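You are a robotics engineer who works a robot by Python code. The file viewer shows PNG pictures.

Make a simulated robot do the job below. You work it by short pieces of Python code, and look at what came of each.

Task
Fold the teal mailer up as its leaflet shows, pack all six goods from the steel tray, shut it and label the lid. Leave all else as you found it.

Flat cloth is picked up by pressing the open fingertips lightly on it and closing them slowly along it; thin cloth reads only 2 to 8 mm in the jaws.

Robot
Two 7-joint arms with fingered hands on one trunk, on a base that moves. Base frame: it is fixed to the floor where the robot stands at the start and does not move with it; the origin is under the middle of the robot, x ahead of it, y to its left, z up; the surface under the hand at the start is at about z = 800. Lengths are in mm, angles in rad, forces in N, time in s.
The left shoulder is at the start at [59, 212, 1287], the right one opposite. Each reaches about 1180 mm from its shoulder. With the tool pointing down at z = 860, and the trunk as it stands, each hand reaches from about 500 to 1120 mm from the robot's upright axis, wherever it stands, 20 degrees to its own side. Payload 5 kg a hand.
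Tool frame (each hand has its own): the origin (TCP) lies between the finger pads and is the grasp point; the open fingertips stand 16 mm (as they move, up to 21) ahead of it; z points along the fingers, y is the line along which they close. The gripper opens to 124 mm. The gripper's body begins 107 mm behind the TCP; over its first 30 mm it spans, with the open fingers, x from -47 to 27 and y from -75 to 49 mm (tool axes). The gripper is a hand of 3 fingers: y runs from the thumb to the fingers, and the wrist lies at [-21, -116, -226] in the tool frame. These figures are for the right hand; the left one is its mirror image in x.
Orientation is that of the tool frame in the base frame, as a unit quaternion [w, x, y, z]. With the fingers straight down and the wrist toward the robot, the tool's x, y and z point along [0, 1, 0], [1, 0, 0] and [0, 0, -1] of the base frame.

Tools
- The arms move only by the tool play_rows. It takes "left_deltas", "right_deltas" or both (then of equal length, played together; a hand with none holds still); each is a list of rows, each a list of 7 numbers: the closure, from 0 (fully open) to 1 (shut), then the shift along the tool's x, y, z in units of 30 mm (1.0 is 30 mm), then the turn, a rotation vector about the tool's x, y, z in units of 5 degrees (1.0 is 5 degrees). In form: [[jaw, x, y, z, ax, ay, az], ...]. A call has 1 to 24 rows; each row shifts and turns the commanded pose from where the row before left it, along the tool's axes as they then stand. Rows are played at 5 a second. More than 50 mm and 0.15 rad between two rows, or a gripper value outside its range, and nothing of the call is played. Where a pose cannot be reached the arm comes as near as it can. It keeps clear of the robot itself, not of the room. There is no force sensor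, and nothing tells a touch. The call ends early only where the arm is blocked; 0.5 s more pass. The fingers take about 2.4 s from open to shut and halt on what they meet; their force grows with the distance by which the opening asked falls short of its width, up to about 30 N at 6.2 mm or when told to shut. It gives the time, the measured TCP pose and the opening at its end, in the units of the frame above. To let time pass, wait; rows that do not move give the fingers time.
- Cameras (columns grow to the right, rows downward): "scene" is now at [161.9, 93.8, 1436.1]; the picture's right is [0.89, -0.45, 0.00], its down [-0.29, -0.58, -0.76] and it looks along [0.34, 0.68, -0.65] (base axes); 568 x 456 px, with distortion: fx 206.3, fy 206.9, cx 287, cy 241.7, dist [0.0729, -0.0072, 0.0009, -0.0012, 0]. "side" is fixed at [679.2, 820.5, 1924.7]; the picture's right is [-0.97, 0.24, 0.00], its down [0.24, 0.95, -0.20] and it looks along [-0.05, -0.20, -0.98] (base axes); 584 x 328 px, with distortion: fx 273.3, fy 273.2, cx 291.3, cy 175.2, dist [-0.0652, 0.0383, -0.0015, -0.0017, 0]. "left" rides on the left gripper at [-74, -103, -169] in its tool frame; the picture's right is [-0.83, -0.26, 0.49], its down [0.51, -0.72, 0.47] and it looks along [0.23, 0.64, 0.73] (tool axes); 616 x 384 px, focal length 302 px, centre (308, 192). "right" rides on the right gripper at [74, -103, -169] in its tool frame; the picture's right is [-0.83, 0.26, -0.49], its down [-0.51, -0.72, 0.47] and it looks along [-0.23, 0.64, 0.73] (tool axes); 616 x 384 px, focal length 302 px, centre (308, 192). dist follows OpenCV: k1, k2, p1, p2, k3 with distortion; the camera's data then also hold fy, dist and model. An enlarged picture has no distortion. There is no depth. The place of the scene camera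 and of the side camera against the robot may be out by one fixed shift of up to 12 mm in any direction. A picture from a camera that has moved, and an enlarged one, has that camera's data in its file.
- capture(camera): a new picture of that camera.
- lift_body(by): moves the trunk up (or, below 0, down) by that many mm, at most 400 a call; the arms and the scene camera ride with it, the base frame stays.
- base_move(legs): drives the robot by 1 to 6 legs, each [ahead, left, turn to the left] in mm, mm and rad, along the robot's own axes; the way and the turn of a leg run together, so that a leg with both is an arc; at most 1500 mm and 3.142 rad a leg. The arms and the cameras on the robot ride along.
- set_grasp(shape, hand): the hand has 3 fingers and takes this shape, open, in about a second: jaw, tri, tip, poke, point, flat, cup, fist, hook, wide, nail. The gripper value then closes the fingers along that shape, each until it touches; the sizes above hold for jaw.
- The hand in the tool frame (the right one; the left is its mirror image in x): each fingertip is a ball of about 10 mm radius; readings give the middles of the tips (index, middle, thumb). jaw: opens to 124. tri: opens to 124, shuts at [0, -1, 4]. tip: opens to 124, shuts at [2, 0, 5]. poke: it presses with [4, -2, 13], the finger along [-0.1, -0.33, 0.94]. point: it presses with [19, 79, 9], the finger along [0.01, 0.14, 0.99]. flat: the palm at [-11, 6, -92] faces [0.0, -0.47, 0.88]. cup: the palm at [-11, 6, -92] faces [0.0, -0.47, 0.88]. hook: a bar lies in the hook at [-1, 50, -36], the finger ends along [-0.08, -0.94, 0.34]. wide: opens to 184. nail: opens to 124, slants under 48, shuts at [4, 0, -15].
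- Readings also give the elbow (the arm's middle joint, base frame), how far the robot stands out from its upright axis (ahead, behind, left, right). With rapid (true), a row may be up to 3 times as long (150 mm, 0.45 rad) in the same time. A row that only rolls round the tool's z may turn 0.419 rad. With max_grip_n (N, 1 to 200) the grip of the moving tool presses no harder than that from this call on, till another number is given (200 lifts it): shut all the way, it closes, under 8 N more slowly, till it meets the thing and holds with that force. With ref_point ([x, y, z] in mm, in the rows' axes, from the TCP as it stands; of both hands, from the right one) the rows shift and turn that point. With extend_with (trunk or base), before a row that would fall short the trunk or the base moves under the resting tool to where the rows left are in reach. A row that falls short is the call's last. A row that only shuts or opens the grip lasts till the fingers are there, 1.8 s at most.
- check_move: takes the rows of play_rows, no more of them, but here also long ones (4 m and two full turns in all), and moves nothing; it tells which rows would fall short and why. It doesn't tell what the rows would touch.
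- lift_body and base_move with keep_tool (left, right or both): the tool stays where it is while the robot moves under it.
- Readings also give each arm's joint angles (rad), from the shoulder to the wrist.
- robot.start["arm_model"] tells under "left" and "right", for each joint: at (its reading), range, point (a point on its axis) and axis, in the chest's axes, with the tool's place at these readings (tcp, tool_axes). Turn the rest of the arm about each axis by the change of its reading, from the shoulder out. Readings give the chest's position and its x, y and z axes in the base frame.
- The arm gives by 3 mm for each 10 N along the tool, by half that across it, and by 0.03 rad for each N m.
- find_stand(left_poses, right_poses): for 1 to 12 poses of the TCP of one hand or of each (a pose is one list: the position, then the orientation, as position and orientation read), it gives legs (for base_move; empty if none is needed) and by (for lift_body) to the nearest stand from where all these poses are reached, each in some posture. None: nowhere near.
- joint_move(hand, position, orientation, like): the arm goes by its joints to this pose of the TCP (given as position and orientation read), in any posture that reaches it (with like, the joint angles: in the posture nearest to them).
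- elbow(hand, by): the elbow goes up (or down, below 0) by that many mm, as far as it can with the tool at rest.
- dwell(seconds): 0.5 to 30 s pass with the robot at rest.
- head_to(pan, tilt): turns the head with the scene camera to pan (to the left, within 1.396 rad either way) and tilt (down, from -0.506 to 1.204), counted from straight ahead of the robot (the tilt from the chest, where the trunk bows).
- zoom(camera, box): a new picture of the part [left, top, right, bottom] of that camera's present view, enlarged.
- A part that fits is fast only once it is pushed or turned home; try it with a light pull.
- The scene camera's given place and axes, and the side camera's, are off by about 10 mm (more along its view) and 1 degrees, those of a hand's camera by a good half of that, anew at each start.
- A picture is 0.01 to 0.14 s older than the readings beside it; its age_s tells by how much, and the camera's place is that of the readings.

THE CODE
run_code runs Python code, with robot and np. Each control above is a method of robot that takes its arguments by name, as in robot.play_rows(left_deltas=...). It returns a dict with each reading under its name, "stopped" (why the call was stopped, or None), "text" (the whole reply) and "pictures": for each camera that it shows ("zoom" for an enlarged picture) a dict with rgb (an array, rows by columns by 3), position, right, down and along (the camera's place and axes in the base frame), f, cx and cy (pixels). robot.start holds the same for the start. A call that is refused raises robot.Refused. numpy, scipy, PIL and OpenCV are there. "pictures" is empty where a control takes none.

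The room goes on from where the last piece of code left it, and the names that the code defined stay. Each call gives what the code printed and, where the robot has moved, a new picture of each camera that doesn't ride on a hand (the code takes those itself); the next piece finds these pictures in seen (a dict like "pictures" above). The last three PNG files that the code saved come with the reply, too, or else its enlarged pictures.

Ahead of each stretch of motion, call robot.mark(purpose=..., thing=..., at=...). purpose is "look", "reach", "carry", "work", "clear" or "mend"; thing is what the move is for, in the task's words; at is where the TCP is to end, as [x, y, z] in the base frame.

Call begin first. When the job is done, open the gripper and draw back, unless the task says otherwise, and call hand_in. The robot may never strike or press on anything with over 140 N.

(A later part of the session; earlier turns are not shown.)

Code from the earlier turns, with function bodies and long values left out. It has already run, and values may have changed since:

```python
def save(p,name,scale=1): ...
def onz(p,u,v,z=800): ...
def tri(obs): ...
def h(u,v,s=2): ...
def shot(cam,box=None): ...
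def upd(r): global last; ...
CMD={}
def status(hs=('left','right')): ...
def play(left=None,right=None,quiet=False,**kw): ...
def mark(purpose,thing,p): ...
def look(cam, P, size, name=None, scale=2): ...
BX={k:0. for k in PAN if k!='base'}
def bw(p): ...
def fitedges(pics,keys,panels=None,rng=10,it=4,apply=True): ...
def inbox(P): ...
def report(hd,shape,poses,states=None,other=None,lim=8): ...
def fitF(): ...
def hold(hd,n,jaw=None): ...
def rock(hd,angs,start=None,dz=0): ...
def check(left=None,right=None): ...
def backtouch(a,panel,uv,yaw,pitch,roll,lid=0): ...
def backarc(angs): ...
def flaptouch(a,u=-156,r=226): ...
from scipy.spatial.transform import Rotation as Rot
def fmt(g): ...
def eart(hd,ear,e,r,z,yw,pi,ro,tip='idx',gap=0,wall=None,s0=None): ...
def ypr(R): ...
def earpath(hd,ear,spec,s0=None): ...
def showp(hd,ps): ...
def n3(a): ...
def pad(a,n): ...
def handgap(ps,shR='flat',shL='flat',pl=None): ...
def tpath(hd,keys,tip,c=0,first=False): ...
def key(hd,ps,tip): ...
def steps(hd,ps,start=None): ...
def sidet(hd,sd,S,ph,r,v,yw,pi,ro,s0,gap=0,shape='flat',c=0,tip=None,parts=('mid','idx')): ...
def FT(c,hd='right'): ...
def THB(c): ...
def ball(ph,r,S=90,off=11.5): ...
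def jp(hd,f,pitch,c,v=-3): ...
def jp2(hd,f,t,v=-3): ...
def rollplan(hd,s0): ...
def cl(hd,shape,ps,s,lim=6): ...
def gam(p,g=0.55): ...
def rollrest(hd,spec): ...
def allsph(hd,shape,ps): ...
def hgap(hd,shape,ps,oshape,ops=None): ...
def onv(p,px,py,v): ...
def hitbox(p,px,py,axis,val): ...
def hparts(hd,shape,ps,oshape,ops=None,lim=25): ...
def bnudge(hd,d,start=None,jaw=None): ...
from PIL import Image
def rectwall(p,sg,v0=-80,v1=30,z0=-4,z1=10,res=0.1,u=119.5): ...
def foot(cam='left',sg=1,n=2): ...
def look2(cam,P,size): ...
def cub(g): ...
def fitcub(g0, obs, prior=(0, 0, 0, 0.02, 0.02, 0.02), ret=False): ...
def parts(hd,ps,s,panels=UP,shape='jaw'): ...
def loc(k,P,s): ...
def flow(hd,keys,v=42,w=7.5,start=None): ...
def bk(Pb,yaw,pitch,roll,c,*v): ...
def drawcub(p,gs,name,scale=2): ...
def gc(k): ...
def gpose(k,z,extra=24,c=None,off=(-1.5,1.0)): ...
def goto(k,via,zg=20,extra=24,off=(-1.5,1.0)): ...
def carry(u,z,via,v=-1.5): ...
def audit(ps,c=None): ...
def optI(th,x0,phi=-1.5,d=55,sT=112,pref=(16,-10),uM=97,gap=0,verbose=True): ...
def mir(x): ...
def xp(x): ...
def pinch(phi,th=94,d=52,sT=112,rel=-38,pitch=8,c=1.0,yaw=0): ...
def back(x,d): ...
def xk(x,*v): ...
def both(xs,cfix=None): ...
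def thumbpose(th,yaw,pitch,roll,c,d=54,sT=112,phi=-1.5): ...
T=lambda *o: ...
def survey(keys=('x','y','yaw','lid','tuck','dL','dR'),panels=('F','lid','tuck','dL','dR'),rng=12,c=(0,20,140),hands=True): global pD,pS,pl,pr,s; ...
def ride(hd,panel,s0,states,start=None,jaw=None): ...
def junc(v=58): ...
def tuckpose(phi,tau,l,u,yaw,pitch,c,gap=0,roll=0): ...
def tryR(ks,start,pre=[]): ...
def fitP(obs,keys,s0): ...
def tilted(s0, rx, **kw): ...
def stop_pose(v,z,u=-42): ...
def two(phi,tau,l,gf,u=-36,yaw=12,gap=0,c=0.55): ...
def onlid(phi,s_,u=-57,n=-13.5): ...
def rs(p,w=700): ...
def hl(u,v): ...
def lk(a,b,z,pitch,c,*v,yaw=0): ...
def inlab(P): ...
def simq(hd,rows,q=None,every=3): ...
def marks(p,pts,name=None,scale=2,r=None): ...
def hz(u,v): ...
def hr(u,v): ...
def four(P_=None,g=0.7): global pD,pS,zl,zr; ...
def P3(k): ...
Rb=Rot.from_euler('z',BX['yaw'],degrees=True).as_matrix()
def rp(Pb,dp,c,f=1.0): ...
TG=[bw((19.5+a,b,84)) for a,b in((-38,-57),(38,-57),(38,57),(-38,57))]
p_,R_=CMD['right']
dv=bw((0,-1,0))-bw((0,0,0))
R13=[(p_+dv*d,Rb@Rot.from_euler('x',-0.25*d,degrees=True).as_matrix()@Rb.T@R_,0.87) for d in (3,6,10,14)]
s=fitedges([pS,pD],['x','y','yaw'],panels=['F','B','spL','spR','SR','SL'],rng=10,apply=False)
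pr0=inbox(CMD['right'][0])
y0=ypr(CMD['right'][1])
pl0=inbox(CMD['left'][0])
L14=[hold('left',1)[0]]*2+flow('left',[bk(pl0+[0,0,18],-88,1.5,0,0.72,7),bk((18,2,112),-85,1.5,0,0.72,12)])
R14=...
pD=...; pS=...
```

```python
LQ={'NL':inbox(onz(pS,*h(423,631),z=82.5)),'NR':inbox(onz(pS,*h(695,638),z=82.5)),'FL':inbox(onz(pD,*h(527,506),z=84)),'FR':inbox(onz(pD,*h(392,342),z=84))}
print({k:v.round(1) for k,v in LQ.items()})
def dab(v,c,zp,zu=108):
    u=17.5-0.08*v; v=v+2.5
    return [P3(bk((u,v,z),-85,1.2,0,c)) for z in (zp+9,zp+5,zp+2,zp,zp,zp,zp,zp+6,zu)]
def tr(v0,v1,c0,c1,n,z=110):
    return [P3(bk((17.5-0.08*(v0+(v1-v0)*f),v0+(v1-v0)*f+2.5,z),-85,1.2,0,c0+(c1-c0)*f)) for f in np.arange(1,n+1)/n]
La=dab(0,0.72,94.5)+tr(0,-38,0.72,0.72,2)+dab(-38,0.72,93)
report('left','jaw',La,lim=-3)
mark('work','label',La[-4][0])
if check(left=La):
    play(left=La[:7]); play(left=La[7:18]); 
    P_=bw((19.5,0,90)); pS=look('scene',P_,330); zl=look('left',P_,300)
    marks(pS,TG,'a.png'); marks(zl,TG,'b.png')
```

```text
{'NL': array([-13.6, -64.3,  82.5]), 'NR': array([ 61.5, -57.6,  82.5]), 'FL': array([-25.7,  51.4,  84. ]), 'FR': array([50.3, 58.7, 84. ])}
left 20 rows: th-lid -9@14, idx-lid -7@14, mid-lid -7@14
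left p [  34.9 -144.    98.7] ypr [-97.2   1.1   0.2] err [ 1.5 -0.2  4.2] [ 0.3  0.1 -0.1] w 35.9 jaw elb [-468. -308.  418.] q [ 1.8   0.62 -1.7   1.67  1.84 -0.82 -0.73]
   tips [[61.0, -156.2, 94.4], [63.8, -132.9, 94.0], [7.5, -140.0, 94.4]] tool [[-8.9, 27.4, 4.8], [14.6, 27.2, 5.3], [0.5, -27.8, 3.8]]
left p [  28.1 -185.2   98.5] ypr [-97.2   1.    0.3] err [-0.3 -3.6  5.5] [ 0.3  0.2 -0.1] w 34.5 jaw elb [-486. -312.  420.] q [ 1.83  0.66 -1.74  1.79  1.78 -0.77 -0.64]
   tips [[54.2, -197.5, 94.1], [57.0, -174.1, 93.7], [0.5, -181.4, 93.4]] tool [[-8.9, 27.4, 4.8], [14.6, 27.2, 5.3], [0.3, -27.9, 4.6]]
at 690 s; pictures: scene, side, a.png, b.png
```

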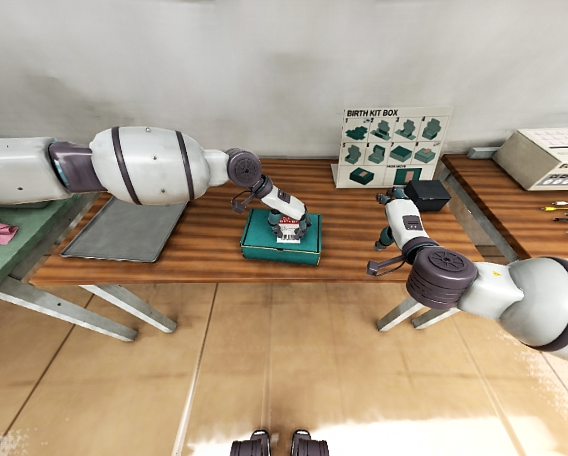

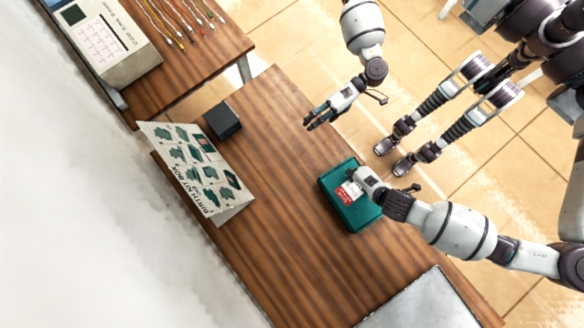

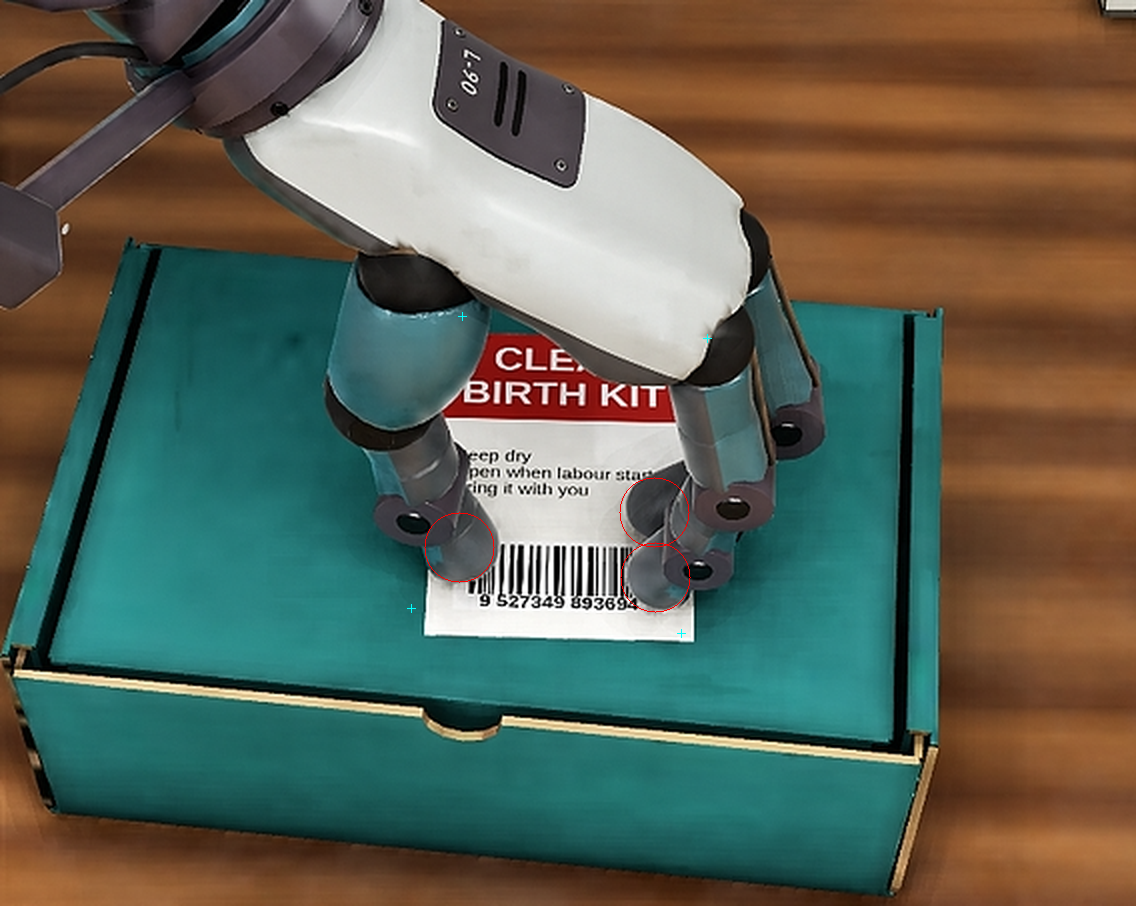

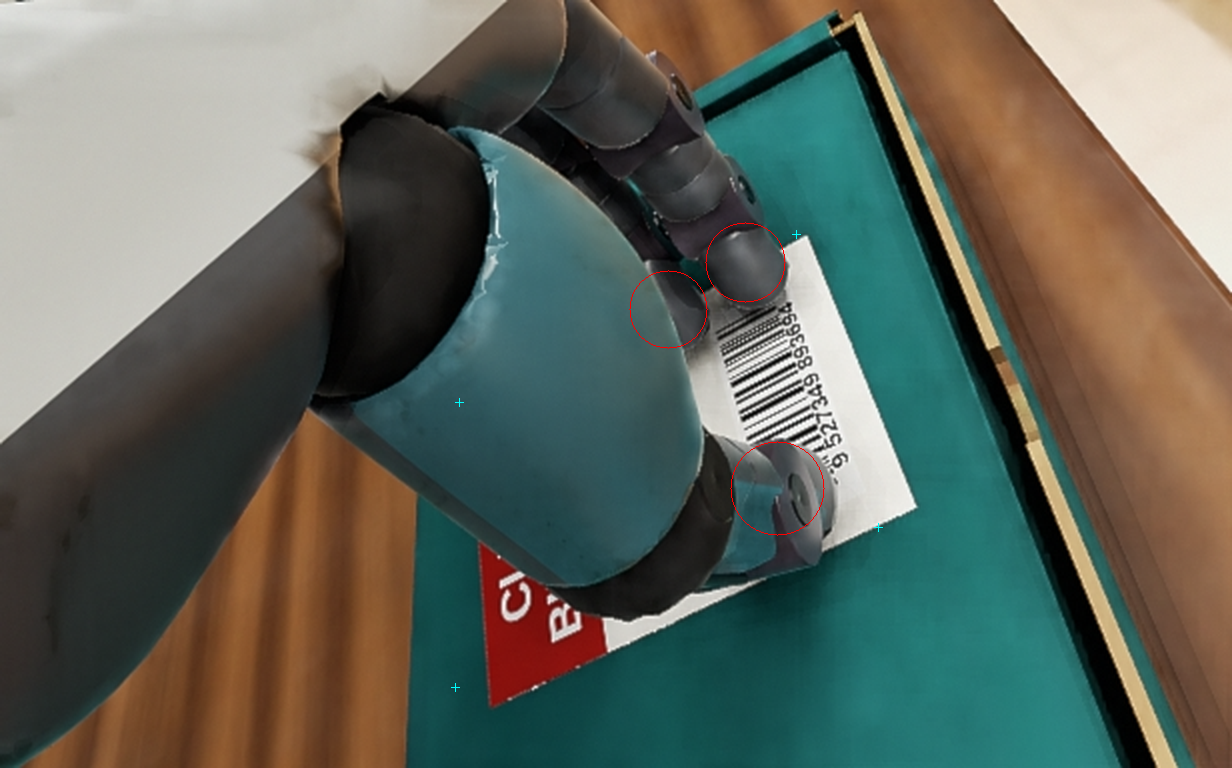

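```python
Lb=[P3(bk((20.5,-35.5,z),-85,1.2,0,0.72)) for z in (99,106)]+tr(-38,-24,0.72,0.97,4,z=111)+dab(-24,0.97,94)+tr(-24,24,0.97,0.97,2)+dab(24,0.97,95)[:7]
mark('work','label',Lb[-1][0])
play(left=Lb)
pl0=inbox(CMD['left'][0])
Lc=flow('left',[bk(pl0+[0,0,22],-85,1.2,0,0.97,9),((-60,-120,190),-80,6,0,0.55,28),((-230,-150,215),-45,15,0,0.0,30)])
q=simq('left',Lc,every=4); report('left','jaw',Lc,lim=25); print(check(left=Lc))
```

```text
left p [  37.  -121.2  100.1] ypr [-97.2   1.2   0.1] err [ 0.4 -1.2  5.1] [ 0.1 -0.  -0.1] w 3.8 jaw elb [-456. -300.  416.] q [ 1.8   0.59 -1.69  1.6   1.89 -0.84 -0.78]
   tips [[47.0, -131.0, 95.0], [49.5, -105.9, 95.9], [23.4, -119.3, 96.1]] tool [[-8.5, 11.0, 5.3], [16.7, 10.4, 4.4], [0.1, -13.8, 3.7]]
0 [  37. -120.  103.] [-97.   1.   0.] [ 1.81  0.59 -1.68  1.59  1.89 -0.84 -0.78] 0.0001 0.88 elb [-455. -301.  417.]
4 [   7. -120.  153.] [-92.   3.   0.] [ 1.86  0.68 -1.67  1.69  1.89 -0.83 -0.68] 0.0 0.83 elb [-495. -317.  444.]
8 [ -83. -121.  196.] [-76.   7.   0.] [ 1.92  0.93 -1.69  1.87  1.79 -0.7  -0.42] 0.0 0.65 elb [-588. -383.  469.]
12 [-177. -137.  212.] [-56.  12.   0.] [ 1.96  1.18 -1.74  2.06  1.48 -0.56  0.01] 0.0 0.45 elb [-667. -477.  480.]
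14 [-230. -150.  215.] [-45.  15.   0.] [ 1.94  1.32 -1.75  2.16  1.19 -0.53  0.33] 0.0 0.35 elb [-699. -537.  477.]
left 15 rows: th-lid 2@0, idx-lid 2@0, mid-lid 2@0
True
at 695 s; pictures: scene, side
```

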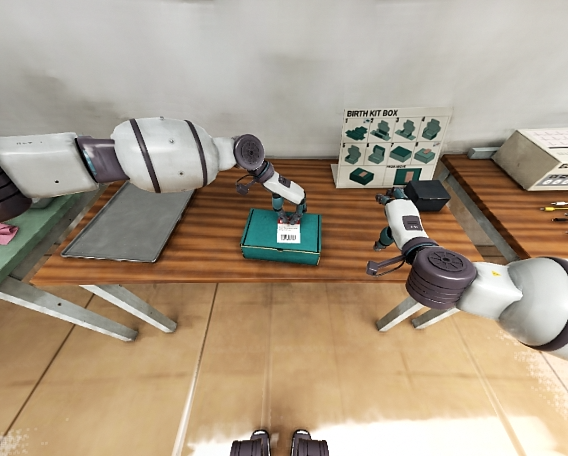

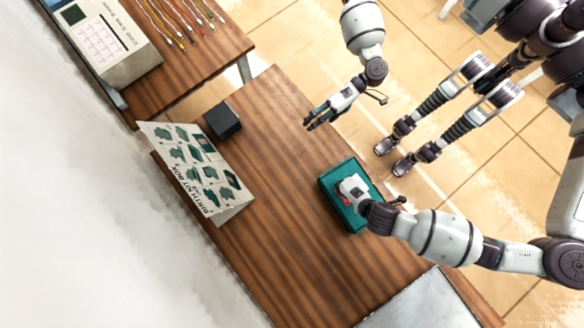

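```python
Lc=flow('left',[bk(pl0+[0,0,22],-85,1.2,0,0.97,9),((-60,-115,190),-82,6,0,0.55,28),((-210,-120,215),-60,14,0,0.0,30)])
mark('clear','mailer',Lc[-1][0])
if check(left=Lc):
    play(left=Lc)
    upd(robot.dwell(seconds=3))
    P_=bw((0,0,50)); pS=look('scene',P_,340,'a.png'); pD=look('side',P_,480,'b.png'); pl=shot('left'); save(pl,'c.png',2)
    status()
```

```text
left p [-210.8 -123.   216.4] ypr [-60.5  14.4   0.1] err [-0.8 -3.   1.4] [ 0.3 -0.3 -0.5] w 64.5 jaw elb [-678. -495.  471.] q [ 1.91  1.23 -1.68  1.99  1.75 -0.56 -0.35]
   tips [[-169.2, -108.9, 222.4], [-180.8, -88.1, 222.5], [-247.1, -143.6, 201.7]] tool [[-8.2, 43.3, 4.9], [15.6, 43.4, 4.8], [-0.1, -44.1, 3.9]]
left p [-210.2 -121.   215.7] ypr [-60.4  14.2   0.1] err [-0.2 -1.   0.7] [ 0.2 -0.1 -0.4] w 117.1 jaw elb [-677. -494.  471.] q [ 1.91  1.23 -1.68  1.99  1.75 -0.56 -0.34]
   tips [[-146.4, -95.8, 227.9], [-155.0, -73.0, 228.5], [-272.0, -155.8, 196.2]] tool [[-9.6, 68.9, 4.8], [14.5, 72.7, 5.2], [0.2, -73.5, 1.5]]
right p [ 288.7 -225.1  175.5] ypr [-11.5  38.   -0.5] err [-1.3 -0.1  0.5] [-0.1 -0.3  0.2] w 118.8 jaw elb [ 619. -693.  384.] q [ 1.29  1.29 -1.43  2.41 -0.3  -1.23  1.68]
   tips [[291.7, -165.6, 215.9], [316.0, -169.9, 215.6], [277.4, -280.3, 129.9]] tool [[9.0, 71.3, 4.4], [-15.7, 71.6, 5.2], [0.1, -72.5, 1.3]]
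at 707 s; pictures: scene, side, a.png, b.png, c.png
```

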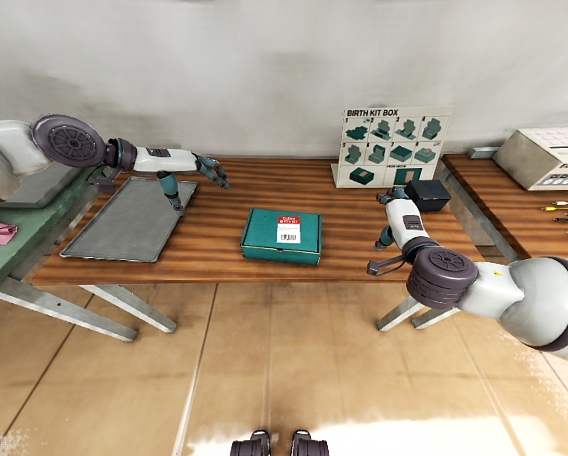

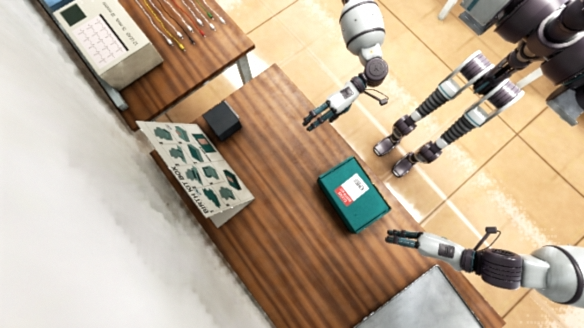

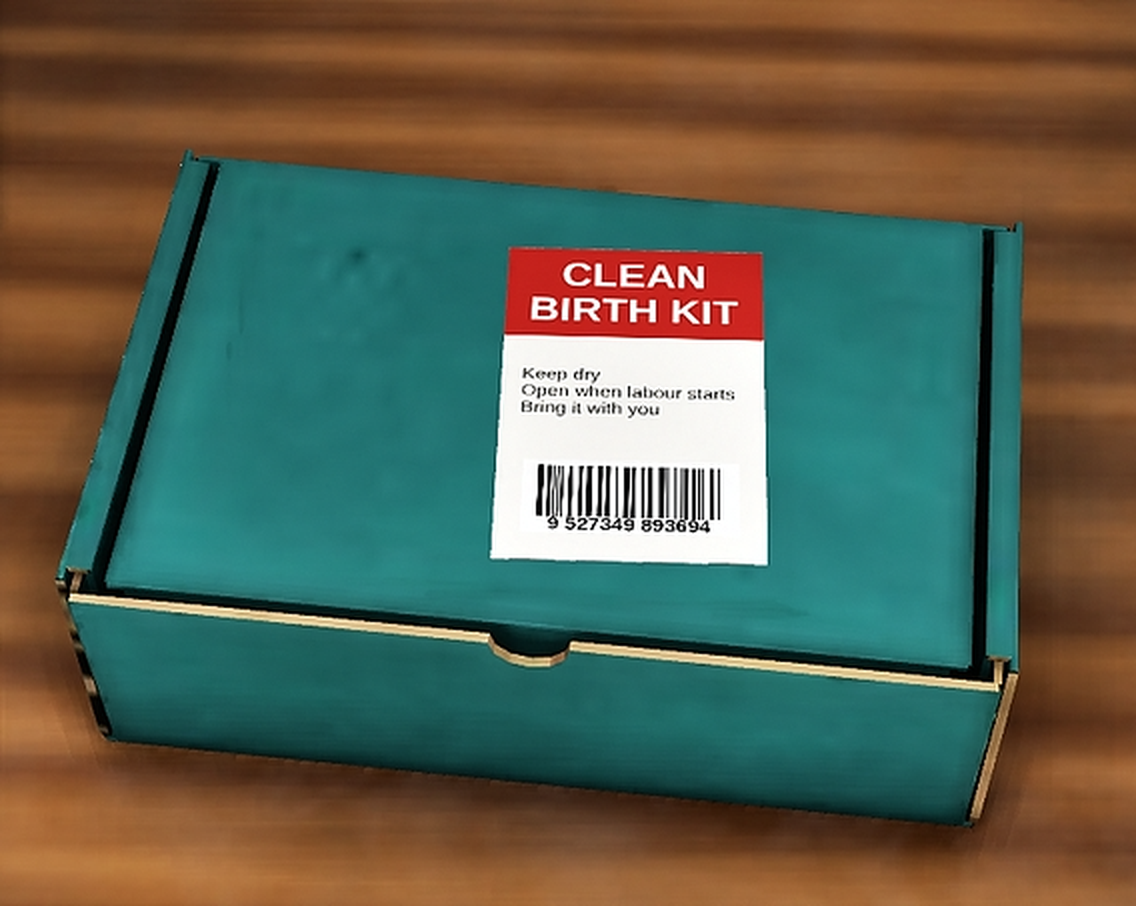

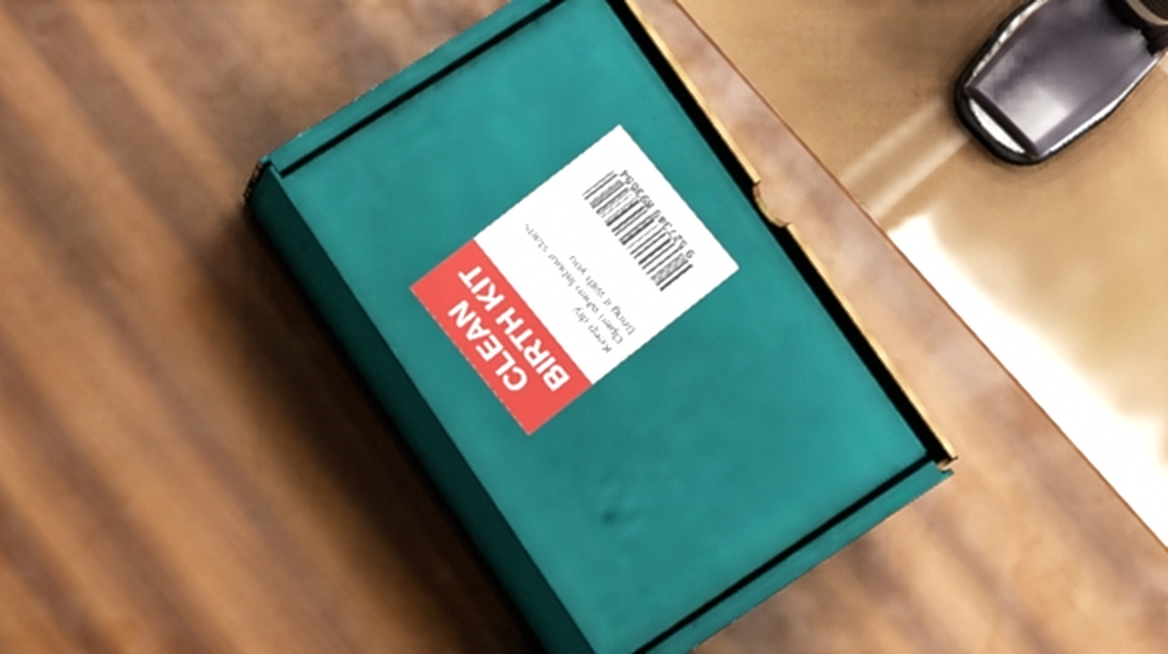

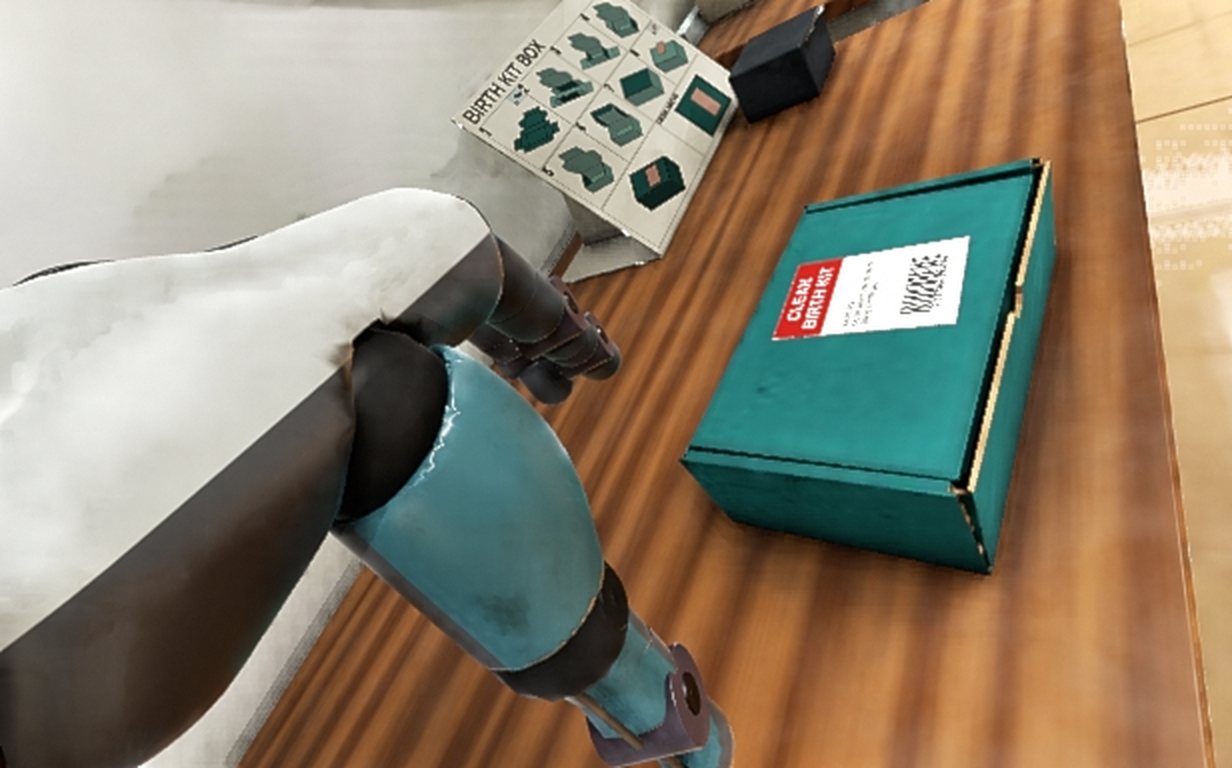

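```python
s=fitedges([pS,pD],['x','y','yaw'],panels=['F','B','spL','spR','SR','SL'],rng=5,apply=True)
C={}
for k,a,b in(('FL',(510,247),(529,435)),('FR',(763,252),(409,287)),('NR',(767,565),(619,124)),('NL',(490,558),(739,266))):
    X,e=tri([(pS,*h(*a)),(pD,*h(*b))]); C[k]=inbox(X); print(k,C[k].round(1),np.round(e,1))
c=np.mean(list(C.values()),0); d=(C['FL']+C['FR']-C['NL']-C['NR'])/2
print('centre',c.round(1),'skew deg',np.degrees(np.arctan2(-d[0],d[1])).round(1))
A=robot.start['pictures']['side']['rgb']; B_=shot('side')['rgb']
Image.fromarray(np.vstack([A,B_])).resize((A.shape[1]*2,A.shape[0]*4),Image.LANCZOS).save('a.png')
zl=look('left',bw((19,0,84)),170,'b.png')
```

```text
fit {'x': 14.7, 'y': -145.9, 'yaw': -12.2} n [223, 130] med 0.35
FL [-24.3  55.3  81.8] [0.6 0.6]
FR [51.8 62.2 82.4] [0.4 0.4]
NR [ 61.6 -51.5  78.4] [0.2 0.2]
NL [-14.1 -58.4  78.5] [0.2 0.2]
centre [18.8  1.9 80.3] skew deg 5.0
at 711 s; pictures: a.png, b.png
```

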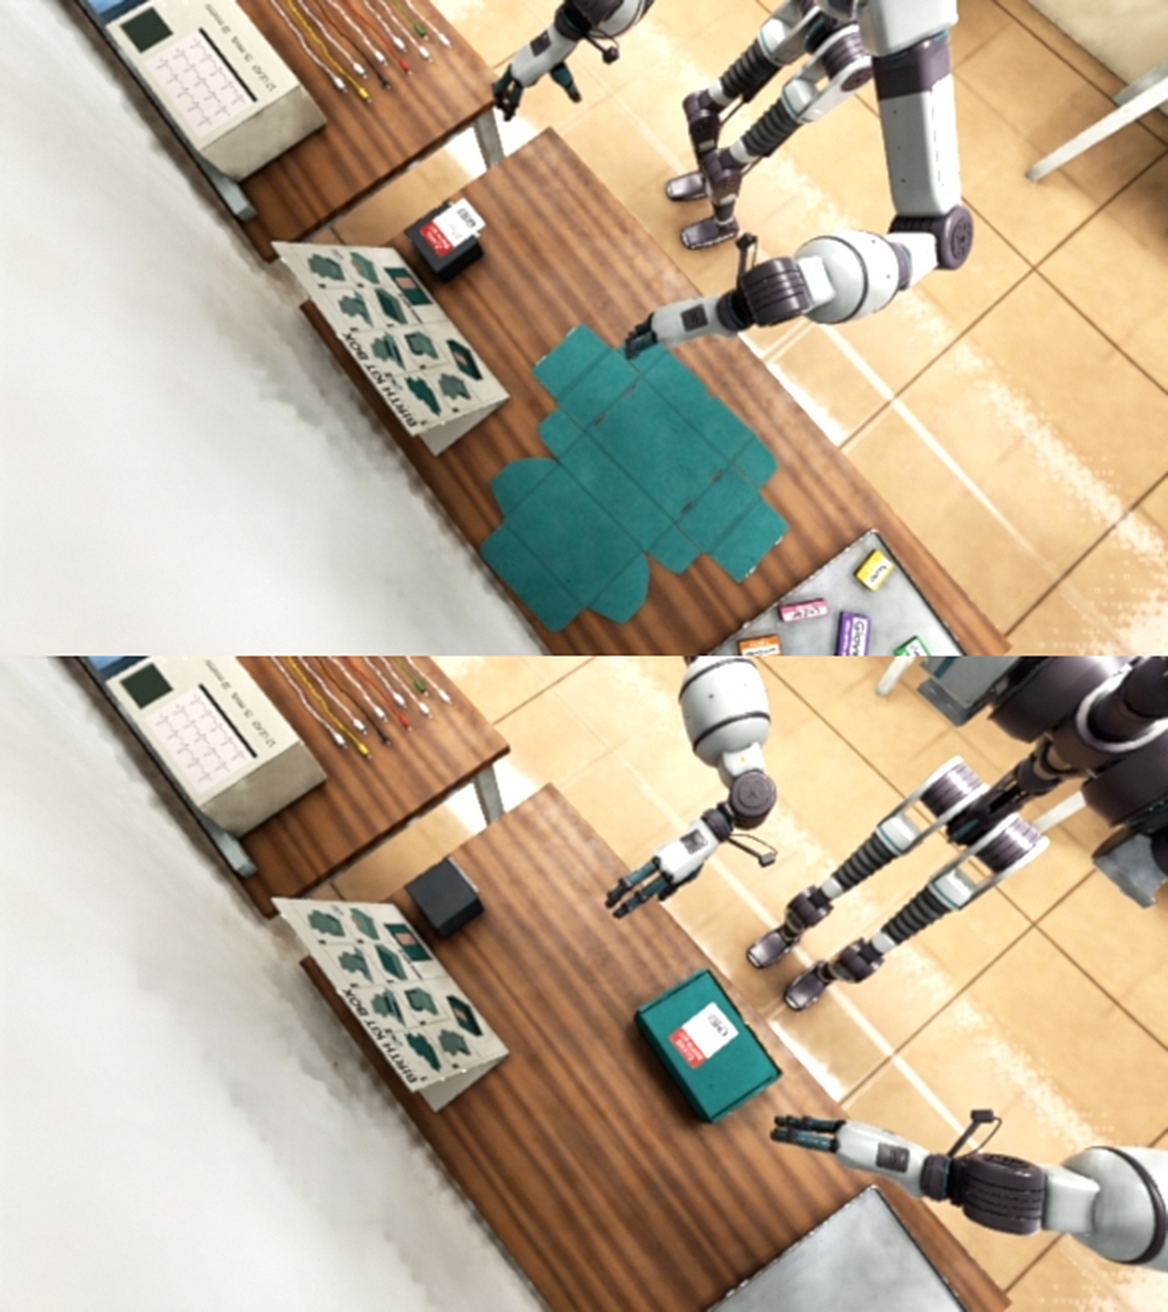

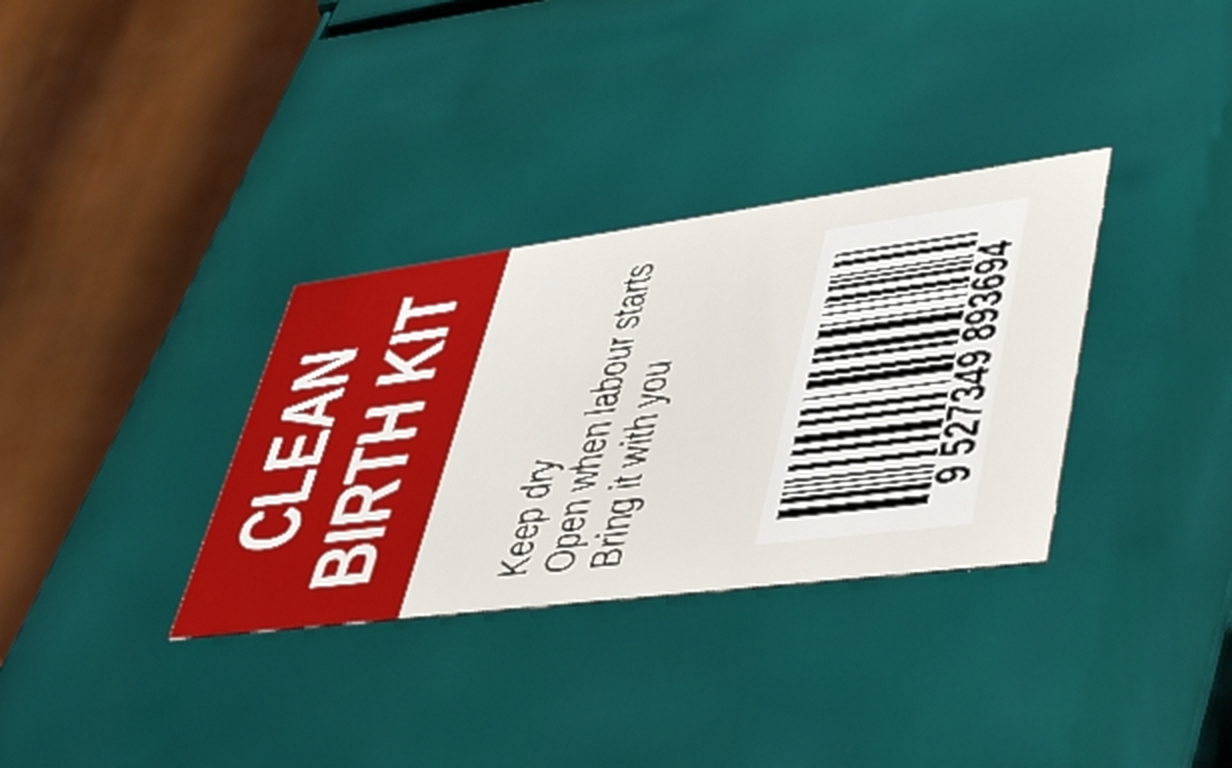

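Request:
hand_in()

```text
Handed in.
```

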